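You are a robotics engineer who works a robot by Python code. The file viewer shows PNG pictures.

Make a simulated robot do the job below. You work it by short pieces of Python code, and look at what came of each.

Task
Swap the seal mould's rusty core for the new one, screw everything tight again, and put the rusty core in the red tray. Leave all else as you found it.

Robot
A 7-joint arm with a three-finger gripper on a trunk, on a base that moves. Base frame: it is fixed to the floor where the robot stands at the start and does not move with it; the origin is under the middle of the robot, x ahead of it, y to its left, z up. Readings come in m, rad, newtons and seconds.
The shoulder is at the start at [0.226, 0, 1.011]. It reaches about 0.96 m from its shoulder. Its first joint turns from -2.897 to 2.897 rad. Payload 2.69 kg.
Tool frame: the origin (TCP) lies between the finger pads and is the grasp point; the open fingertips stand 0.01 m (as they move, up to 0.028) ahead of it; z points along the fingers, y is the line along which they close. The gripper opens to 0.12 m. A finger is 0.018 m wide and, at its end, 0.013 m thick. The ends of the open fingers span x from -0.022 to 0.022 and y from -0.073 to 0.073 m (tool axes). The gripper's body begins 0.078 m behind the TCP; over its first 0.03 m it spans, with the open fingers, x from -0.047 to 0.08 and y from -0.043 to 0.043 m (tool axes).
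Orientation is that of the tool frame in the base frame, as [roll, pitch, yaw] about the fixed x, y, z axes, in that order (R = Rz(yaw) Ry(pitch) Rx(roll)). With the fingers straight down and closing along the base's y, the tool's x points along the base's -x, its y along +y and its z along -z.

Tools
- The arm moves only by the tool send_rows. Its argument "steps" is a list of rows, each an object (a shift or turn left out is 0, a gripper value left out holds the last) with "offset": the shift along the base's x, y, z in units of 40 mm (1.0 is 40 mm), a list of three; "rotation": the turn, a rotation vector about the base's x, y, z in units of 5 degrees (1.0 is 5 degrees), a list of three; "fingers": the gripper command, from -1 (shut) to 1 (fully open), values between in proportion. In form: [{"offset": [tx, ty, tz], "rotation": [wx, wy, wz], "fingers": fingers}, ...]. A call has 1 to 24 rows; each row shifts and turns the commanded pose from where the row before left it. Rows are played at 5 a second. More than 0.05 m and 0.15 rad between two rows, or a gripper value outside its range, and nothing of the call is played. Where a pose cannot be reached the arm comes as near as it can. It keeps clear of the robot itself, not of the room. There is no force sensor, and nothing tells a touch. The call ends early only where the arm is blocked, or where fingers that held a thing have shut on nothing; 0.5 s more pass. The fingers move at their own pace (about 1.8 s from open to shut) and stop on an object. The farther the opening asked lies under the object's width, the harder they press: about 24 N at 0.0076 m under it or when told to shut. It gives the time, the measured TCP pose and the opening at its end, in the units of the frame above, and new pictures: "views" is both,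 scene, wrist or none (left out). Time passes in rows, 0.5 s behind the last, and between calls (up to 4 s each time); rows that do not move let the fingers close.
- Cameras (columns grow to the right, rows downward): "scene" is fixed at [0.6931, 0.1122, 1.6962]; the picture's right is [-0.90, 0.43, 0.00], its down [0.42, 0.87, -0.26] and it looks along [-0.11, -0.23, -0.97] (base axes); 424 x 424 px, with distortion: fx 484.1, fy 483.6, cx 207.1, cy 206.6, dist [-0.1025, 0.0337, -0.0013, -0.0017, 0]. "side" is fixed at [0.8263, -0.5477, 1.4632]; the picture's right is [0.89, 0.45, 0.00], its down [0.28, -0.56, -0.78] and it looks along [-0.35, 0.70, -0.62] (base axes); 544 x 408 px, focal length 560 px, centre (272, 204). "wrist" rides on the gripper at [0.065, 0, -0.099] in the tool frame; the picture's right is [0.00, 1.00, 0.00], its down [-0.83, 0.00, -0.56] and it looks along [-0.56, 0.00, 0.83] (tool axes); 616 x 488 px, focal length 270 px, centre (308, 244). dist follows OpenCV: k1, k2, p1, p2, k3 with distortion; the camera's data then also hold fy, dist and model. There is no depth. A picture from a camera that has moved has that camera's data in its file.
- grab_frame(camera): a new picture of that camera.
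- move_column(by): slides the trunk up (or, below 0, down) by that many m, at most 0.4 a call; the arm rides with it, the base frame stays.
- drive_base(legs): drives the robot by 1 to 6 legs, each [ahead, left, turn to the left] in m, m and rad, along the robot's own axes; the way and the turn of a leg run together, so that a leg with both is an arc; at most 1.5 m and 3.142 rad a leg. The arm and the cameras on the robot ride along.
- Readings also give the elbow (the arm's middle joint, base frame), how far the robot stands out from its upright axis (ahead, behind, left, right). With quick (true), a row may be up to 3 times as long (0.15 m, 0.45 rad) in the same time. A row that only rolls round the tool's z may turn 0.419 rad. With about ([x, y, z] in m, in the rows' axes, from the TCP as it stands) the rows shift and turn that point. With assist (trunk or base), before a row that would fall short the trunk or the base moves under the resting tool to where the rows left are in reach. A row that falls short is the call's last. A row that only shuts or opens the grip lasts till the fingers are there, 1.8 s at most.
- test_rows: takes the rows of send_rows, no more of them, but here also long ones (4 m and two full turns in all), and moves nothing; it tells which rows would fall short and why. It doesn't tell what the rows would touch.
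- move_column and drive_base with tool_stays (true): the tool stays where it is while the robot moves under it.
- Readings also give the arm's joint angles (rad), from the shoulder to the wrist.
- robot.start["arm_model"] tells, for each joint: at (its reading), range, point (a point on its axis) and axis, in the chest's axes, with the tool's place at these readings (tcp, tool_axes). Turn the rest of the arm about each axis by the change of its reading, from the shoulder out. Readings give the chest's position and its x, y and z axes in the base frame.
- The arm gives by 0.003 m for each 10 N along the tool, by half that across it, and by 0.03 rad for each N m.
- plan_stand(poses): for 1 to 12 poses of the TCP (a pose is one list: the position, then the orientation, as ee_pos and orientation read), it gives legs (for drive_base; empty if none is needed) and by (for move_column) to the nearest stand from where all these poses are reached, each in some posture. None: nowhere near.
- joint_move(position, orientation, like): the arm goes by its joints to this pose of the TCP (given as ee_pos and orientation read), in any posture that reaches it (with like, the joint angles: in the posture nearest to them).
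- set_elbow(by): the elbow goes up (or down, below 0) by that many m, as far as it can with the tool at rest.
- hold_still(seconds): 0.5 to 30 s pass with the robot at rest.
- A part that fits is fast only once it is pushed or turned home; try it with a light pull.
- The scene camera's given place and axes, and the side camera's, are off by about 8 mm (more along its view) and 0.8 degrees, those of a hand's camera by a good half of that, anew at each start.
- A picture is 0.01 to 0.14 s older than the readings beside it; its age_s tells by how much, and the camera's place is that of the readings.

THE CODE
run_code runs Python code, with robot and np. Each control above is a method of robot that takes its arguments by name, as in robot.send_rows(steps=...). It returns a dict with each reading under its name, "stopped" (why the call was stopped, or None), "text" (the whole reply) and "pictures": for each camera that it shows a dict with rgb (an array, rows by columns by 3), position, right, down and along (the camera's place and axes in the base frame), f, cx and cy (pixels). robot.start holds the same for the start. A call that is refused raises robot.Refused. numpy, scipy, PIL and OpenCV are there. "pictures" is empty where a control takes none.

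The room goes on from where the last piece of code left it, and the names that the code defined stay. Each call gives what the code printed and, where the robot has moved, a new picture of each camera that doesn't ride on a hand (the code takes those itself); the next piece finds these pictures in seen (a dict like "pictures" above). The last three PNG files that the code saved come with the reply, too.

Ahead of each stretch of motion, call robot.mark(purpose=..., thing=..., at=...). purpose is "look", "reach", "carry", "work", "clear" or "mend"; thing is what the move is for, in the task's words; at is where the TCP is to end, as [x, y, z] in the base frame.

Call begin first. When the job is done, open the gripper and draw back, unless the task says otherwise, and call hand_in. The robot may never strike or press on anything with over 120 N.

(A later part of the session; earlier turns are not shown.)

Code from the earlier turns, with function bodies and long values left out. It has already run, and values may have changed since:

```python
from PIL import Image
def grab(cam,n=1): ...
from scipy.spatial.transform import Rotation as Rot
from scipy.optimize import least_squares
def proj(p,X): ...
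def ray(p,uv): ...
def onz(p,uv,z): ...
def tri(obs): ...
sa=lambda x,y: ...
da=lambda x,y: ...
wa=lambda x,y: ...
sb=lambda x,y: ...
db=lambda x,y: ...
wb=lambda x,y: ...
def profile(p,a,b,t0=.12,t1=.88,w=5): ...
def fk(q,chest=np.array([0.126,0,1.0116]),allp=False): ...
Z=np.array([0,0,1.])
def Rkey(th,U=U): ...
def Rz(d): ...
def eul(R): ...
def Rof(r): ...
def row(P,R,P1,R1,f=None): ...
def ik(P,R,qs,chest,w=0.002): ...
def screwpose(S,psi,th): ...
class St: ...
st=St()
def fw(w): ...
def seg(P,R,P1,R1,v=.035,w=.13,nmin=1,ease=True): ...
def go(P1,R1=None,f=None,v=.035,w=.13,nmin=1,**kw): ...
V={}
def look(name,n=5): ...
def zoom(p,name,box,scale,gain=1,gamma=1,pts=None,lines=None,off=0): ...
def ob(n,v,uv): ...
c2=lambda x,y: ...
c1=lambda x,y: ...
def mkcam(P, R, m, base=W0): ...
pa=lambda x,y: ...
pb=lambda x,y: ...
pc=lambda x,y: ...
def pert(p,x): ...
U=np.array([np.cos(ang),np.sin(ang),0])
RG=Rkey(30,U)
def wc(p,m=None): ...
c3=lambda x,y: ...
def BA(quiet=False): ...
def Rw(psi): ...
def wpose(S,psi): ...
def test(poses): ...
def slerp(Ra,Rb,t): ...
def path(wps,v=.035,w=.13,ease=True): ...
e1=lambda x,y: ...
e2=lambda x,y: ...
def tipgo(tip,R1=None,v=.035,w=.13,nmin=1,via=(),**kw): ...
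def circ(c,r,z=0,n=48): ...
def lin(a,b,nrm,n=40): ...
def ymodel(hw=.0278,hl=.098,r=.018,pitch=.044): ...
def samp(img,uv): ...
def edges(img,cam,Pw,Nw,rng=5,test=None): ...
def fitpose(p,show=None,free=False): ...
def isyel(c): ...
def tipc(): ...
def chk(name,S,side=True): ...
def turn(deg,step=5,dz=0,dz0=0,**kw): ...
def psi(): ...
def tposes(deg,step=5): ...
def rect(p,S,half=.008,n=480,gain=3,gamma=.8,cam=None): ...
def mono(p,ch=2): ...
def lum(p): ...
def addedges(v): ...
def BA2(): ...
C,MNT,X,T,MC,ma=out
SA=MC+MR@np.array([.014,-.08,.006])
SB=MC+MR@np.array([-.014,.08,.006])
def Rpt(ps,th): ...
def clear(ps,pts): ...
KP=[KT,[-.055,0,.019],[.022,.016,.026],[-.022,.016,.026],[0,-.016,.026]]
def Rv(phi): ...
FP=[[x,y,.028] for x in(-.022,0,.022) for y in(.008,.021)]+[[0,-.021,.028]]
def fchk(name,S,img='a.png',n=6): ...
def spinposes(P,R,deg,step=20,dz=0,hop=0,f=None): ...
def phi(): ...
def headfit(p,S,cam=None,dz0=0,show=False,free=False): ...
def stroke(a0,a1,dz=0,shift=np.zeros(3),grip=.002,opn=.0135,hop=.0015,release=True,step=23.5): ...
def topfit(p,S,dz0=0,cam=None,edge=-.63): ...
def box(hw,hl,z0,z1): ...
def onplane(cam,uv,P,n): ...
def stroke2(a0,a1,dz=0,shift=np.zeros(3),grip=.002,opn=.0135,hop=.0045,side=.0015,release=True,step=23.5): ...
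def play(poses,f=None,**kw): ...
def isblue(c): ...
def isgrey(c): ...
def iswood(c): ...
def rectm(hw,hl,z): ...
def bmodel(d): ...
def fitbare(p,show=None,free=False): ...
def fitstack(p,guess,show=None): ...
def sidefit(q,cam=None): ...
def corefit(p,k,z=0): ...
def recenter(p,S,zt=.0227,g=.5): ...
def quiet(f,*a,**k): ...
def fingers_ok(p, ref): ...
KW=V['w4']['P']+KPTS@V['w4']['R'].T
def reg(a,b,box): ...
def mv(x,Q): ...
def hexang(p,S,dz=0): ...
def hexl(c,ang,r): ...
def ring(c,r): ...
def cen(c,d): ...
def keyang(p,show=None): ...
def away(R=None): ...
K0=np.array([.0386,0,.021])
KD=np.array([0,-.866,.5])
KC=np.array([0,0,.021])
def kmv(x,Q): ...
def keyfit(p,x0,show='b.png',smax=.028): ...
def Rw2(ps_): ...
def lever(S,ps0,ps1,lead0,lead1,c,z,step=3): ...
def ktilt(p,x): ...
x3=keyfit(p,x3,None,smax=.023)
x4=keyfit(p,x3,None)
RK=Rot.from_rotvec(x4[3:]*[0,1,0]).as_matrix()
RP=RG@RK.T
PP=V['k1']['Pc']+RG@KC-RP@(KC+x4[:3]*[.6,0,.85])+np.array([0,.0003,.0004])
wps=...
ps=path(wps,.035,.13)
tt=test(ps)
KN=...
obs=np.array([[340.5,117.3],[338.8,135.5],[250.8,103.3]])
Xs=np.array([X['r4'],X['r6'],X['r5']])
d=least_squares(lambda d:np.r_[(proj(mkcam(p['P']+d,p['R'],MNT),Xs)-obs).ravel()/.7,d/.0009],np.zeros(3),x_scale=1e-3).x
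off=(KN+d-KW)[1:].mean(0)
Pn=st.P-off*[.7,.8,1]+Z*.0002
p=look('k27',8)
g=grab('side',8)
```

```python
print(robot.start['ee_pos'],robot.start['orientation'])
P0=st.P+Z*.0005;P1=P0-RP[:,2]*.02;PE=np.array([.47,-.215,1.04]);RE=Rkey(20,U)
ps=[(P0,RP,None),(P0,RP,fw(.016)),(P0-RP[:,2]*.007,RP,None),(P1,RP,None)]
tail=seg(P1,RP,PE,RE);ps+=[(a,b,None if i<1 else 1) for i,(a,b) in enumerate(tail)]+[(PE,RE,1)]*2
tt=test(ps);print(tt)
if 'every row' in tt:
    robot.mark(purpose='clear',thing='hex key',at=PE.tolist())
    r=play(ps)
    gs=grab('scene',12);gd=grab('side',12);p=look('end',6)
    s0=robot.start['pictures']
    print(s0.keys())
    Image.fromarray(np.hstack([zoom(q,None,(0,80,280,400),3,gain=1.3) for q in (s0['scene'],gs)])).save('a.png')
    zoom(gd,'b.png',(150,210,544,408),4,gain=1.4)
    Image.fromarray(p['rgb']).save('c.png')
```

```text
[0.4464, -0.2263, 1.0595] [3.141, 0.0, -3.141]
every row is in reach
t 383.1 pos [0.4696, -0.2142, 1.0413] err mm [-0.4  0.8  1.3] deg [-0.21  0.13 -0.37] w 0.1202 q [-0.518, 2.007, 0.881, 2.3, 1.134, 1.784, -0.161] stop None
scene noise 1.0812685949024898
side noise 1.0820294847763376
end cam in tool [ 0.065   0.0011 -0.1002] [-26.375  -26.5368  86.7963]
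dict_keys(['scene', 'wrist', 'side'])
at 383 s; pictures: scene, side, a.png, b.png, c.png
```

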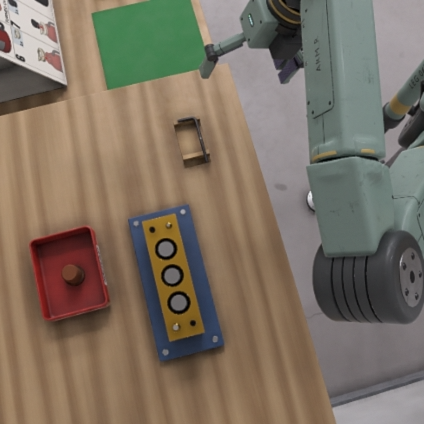

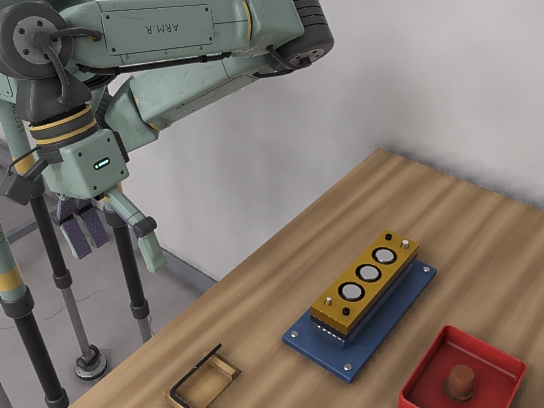

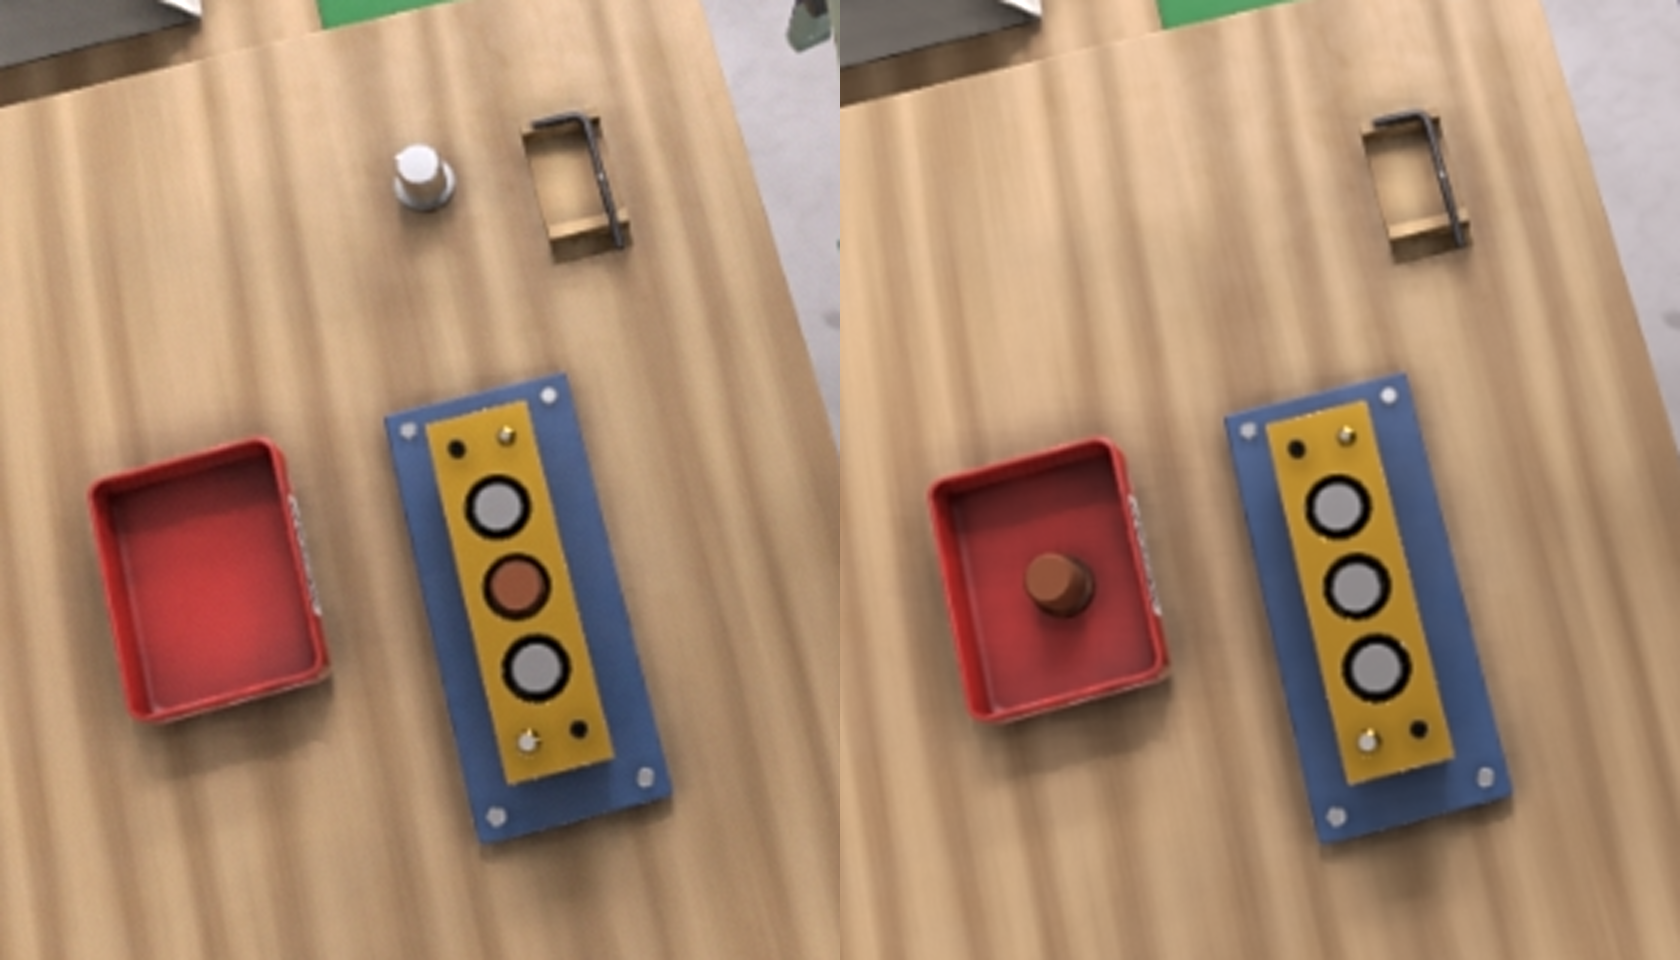

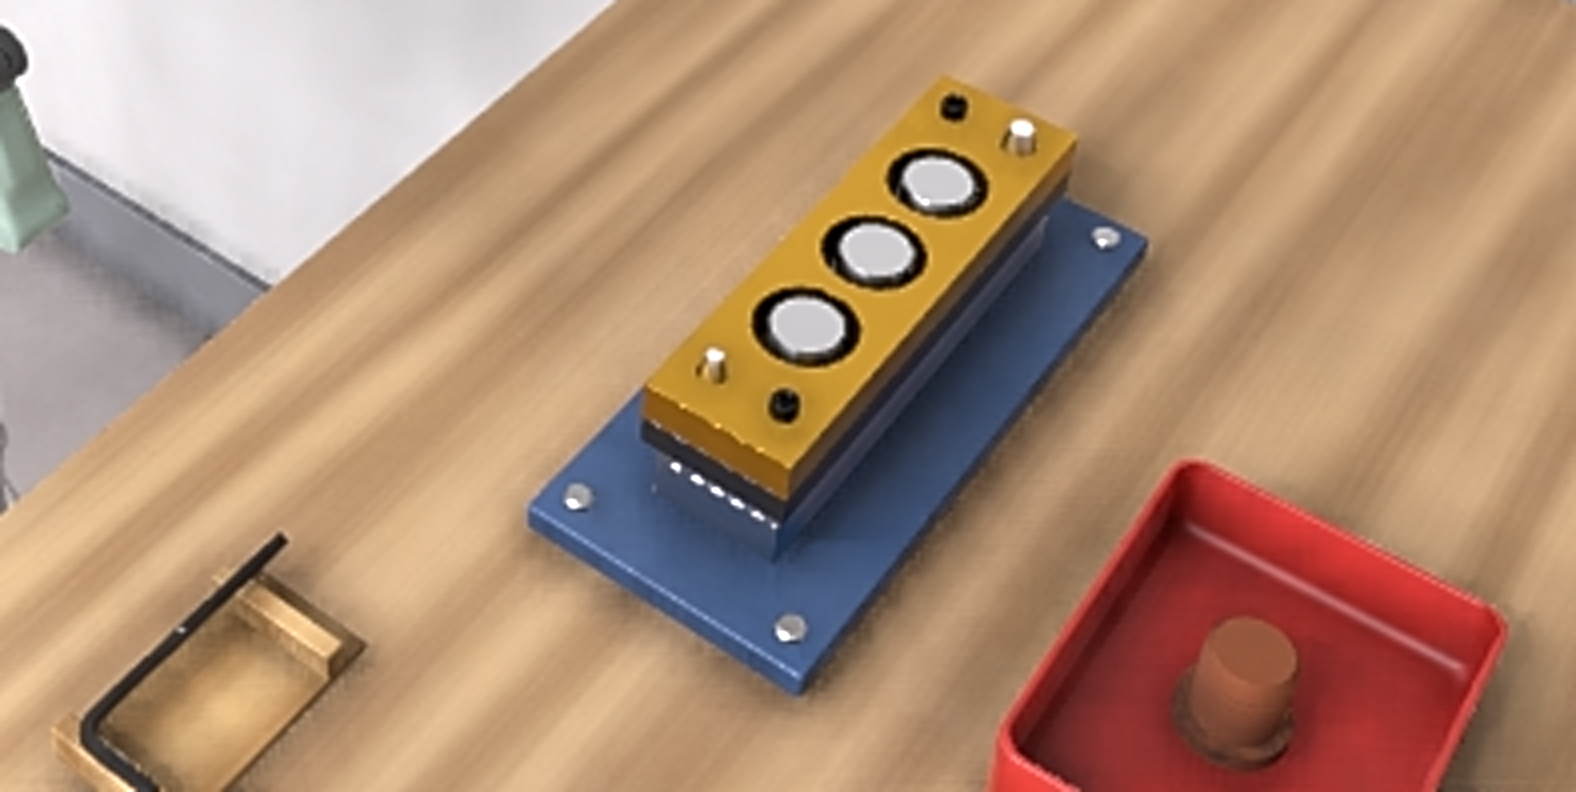

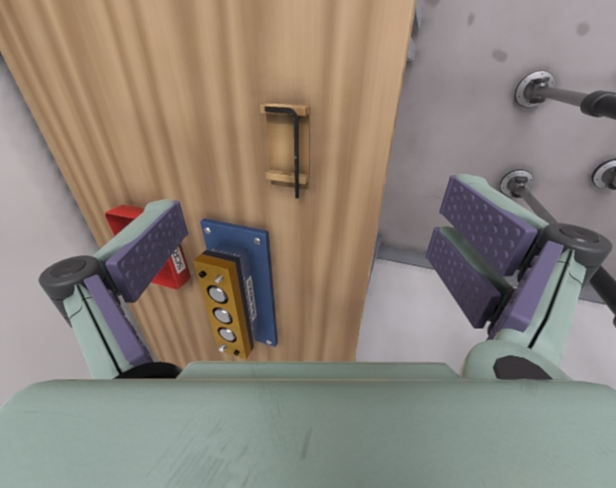

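```python
Image.fromarray(np.hstack([zoom(q,None,(295,220,435,360),6,gain=1.5) for q in (s0['side'],gd)])).save('a.png')
```

```text
at 383 s; pictures: a.png
```

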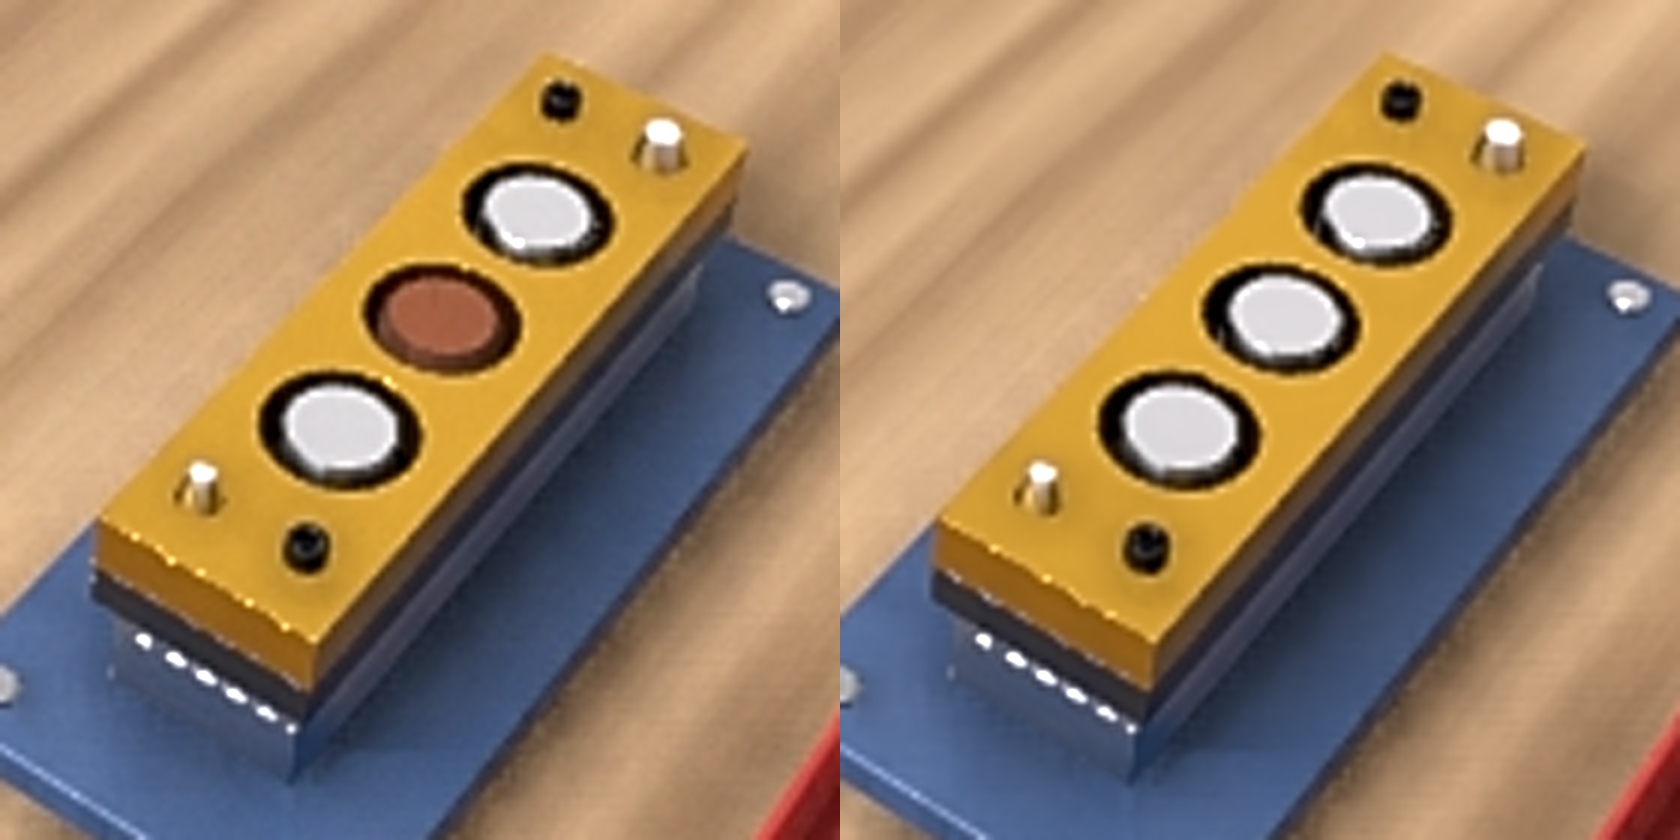

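Request:
hand_in()

```text
Handed in.
```

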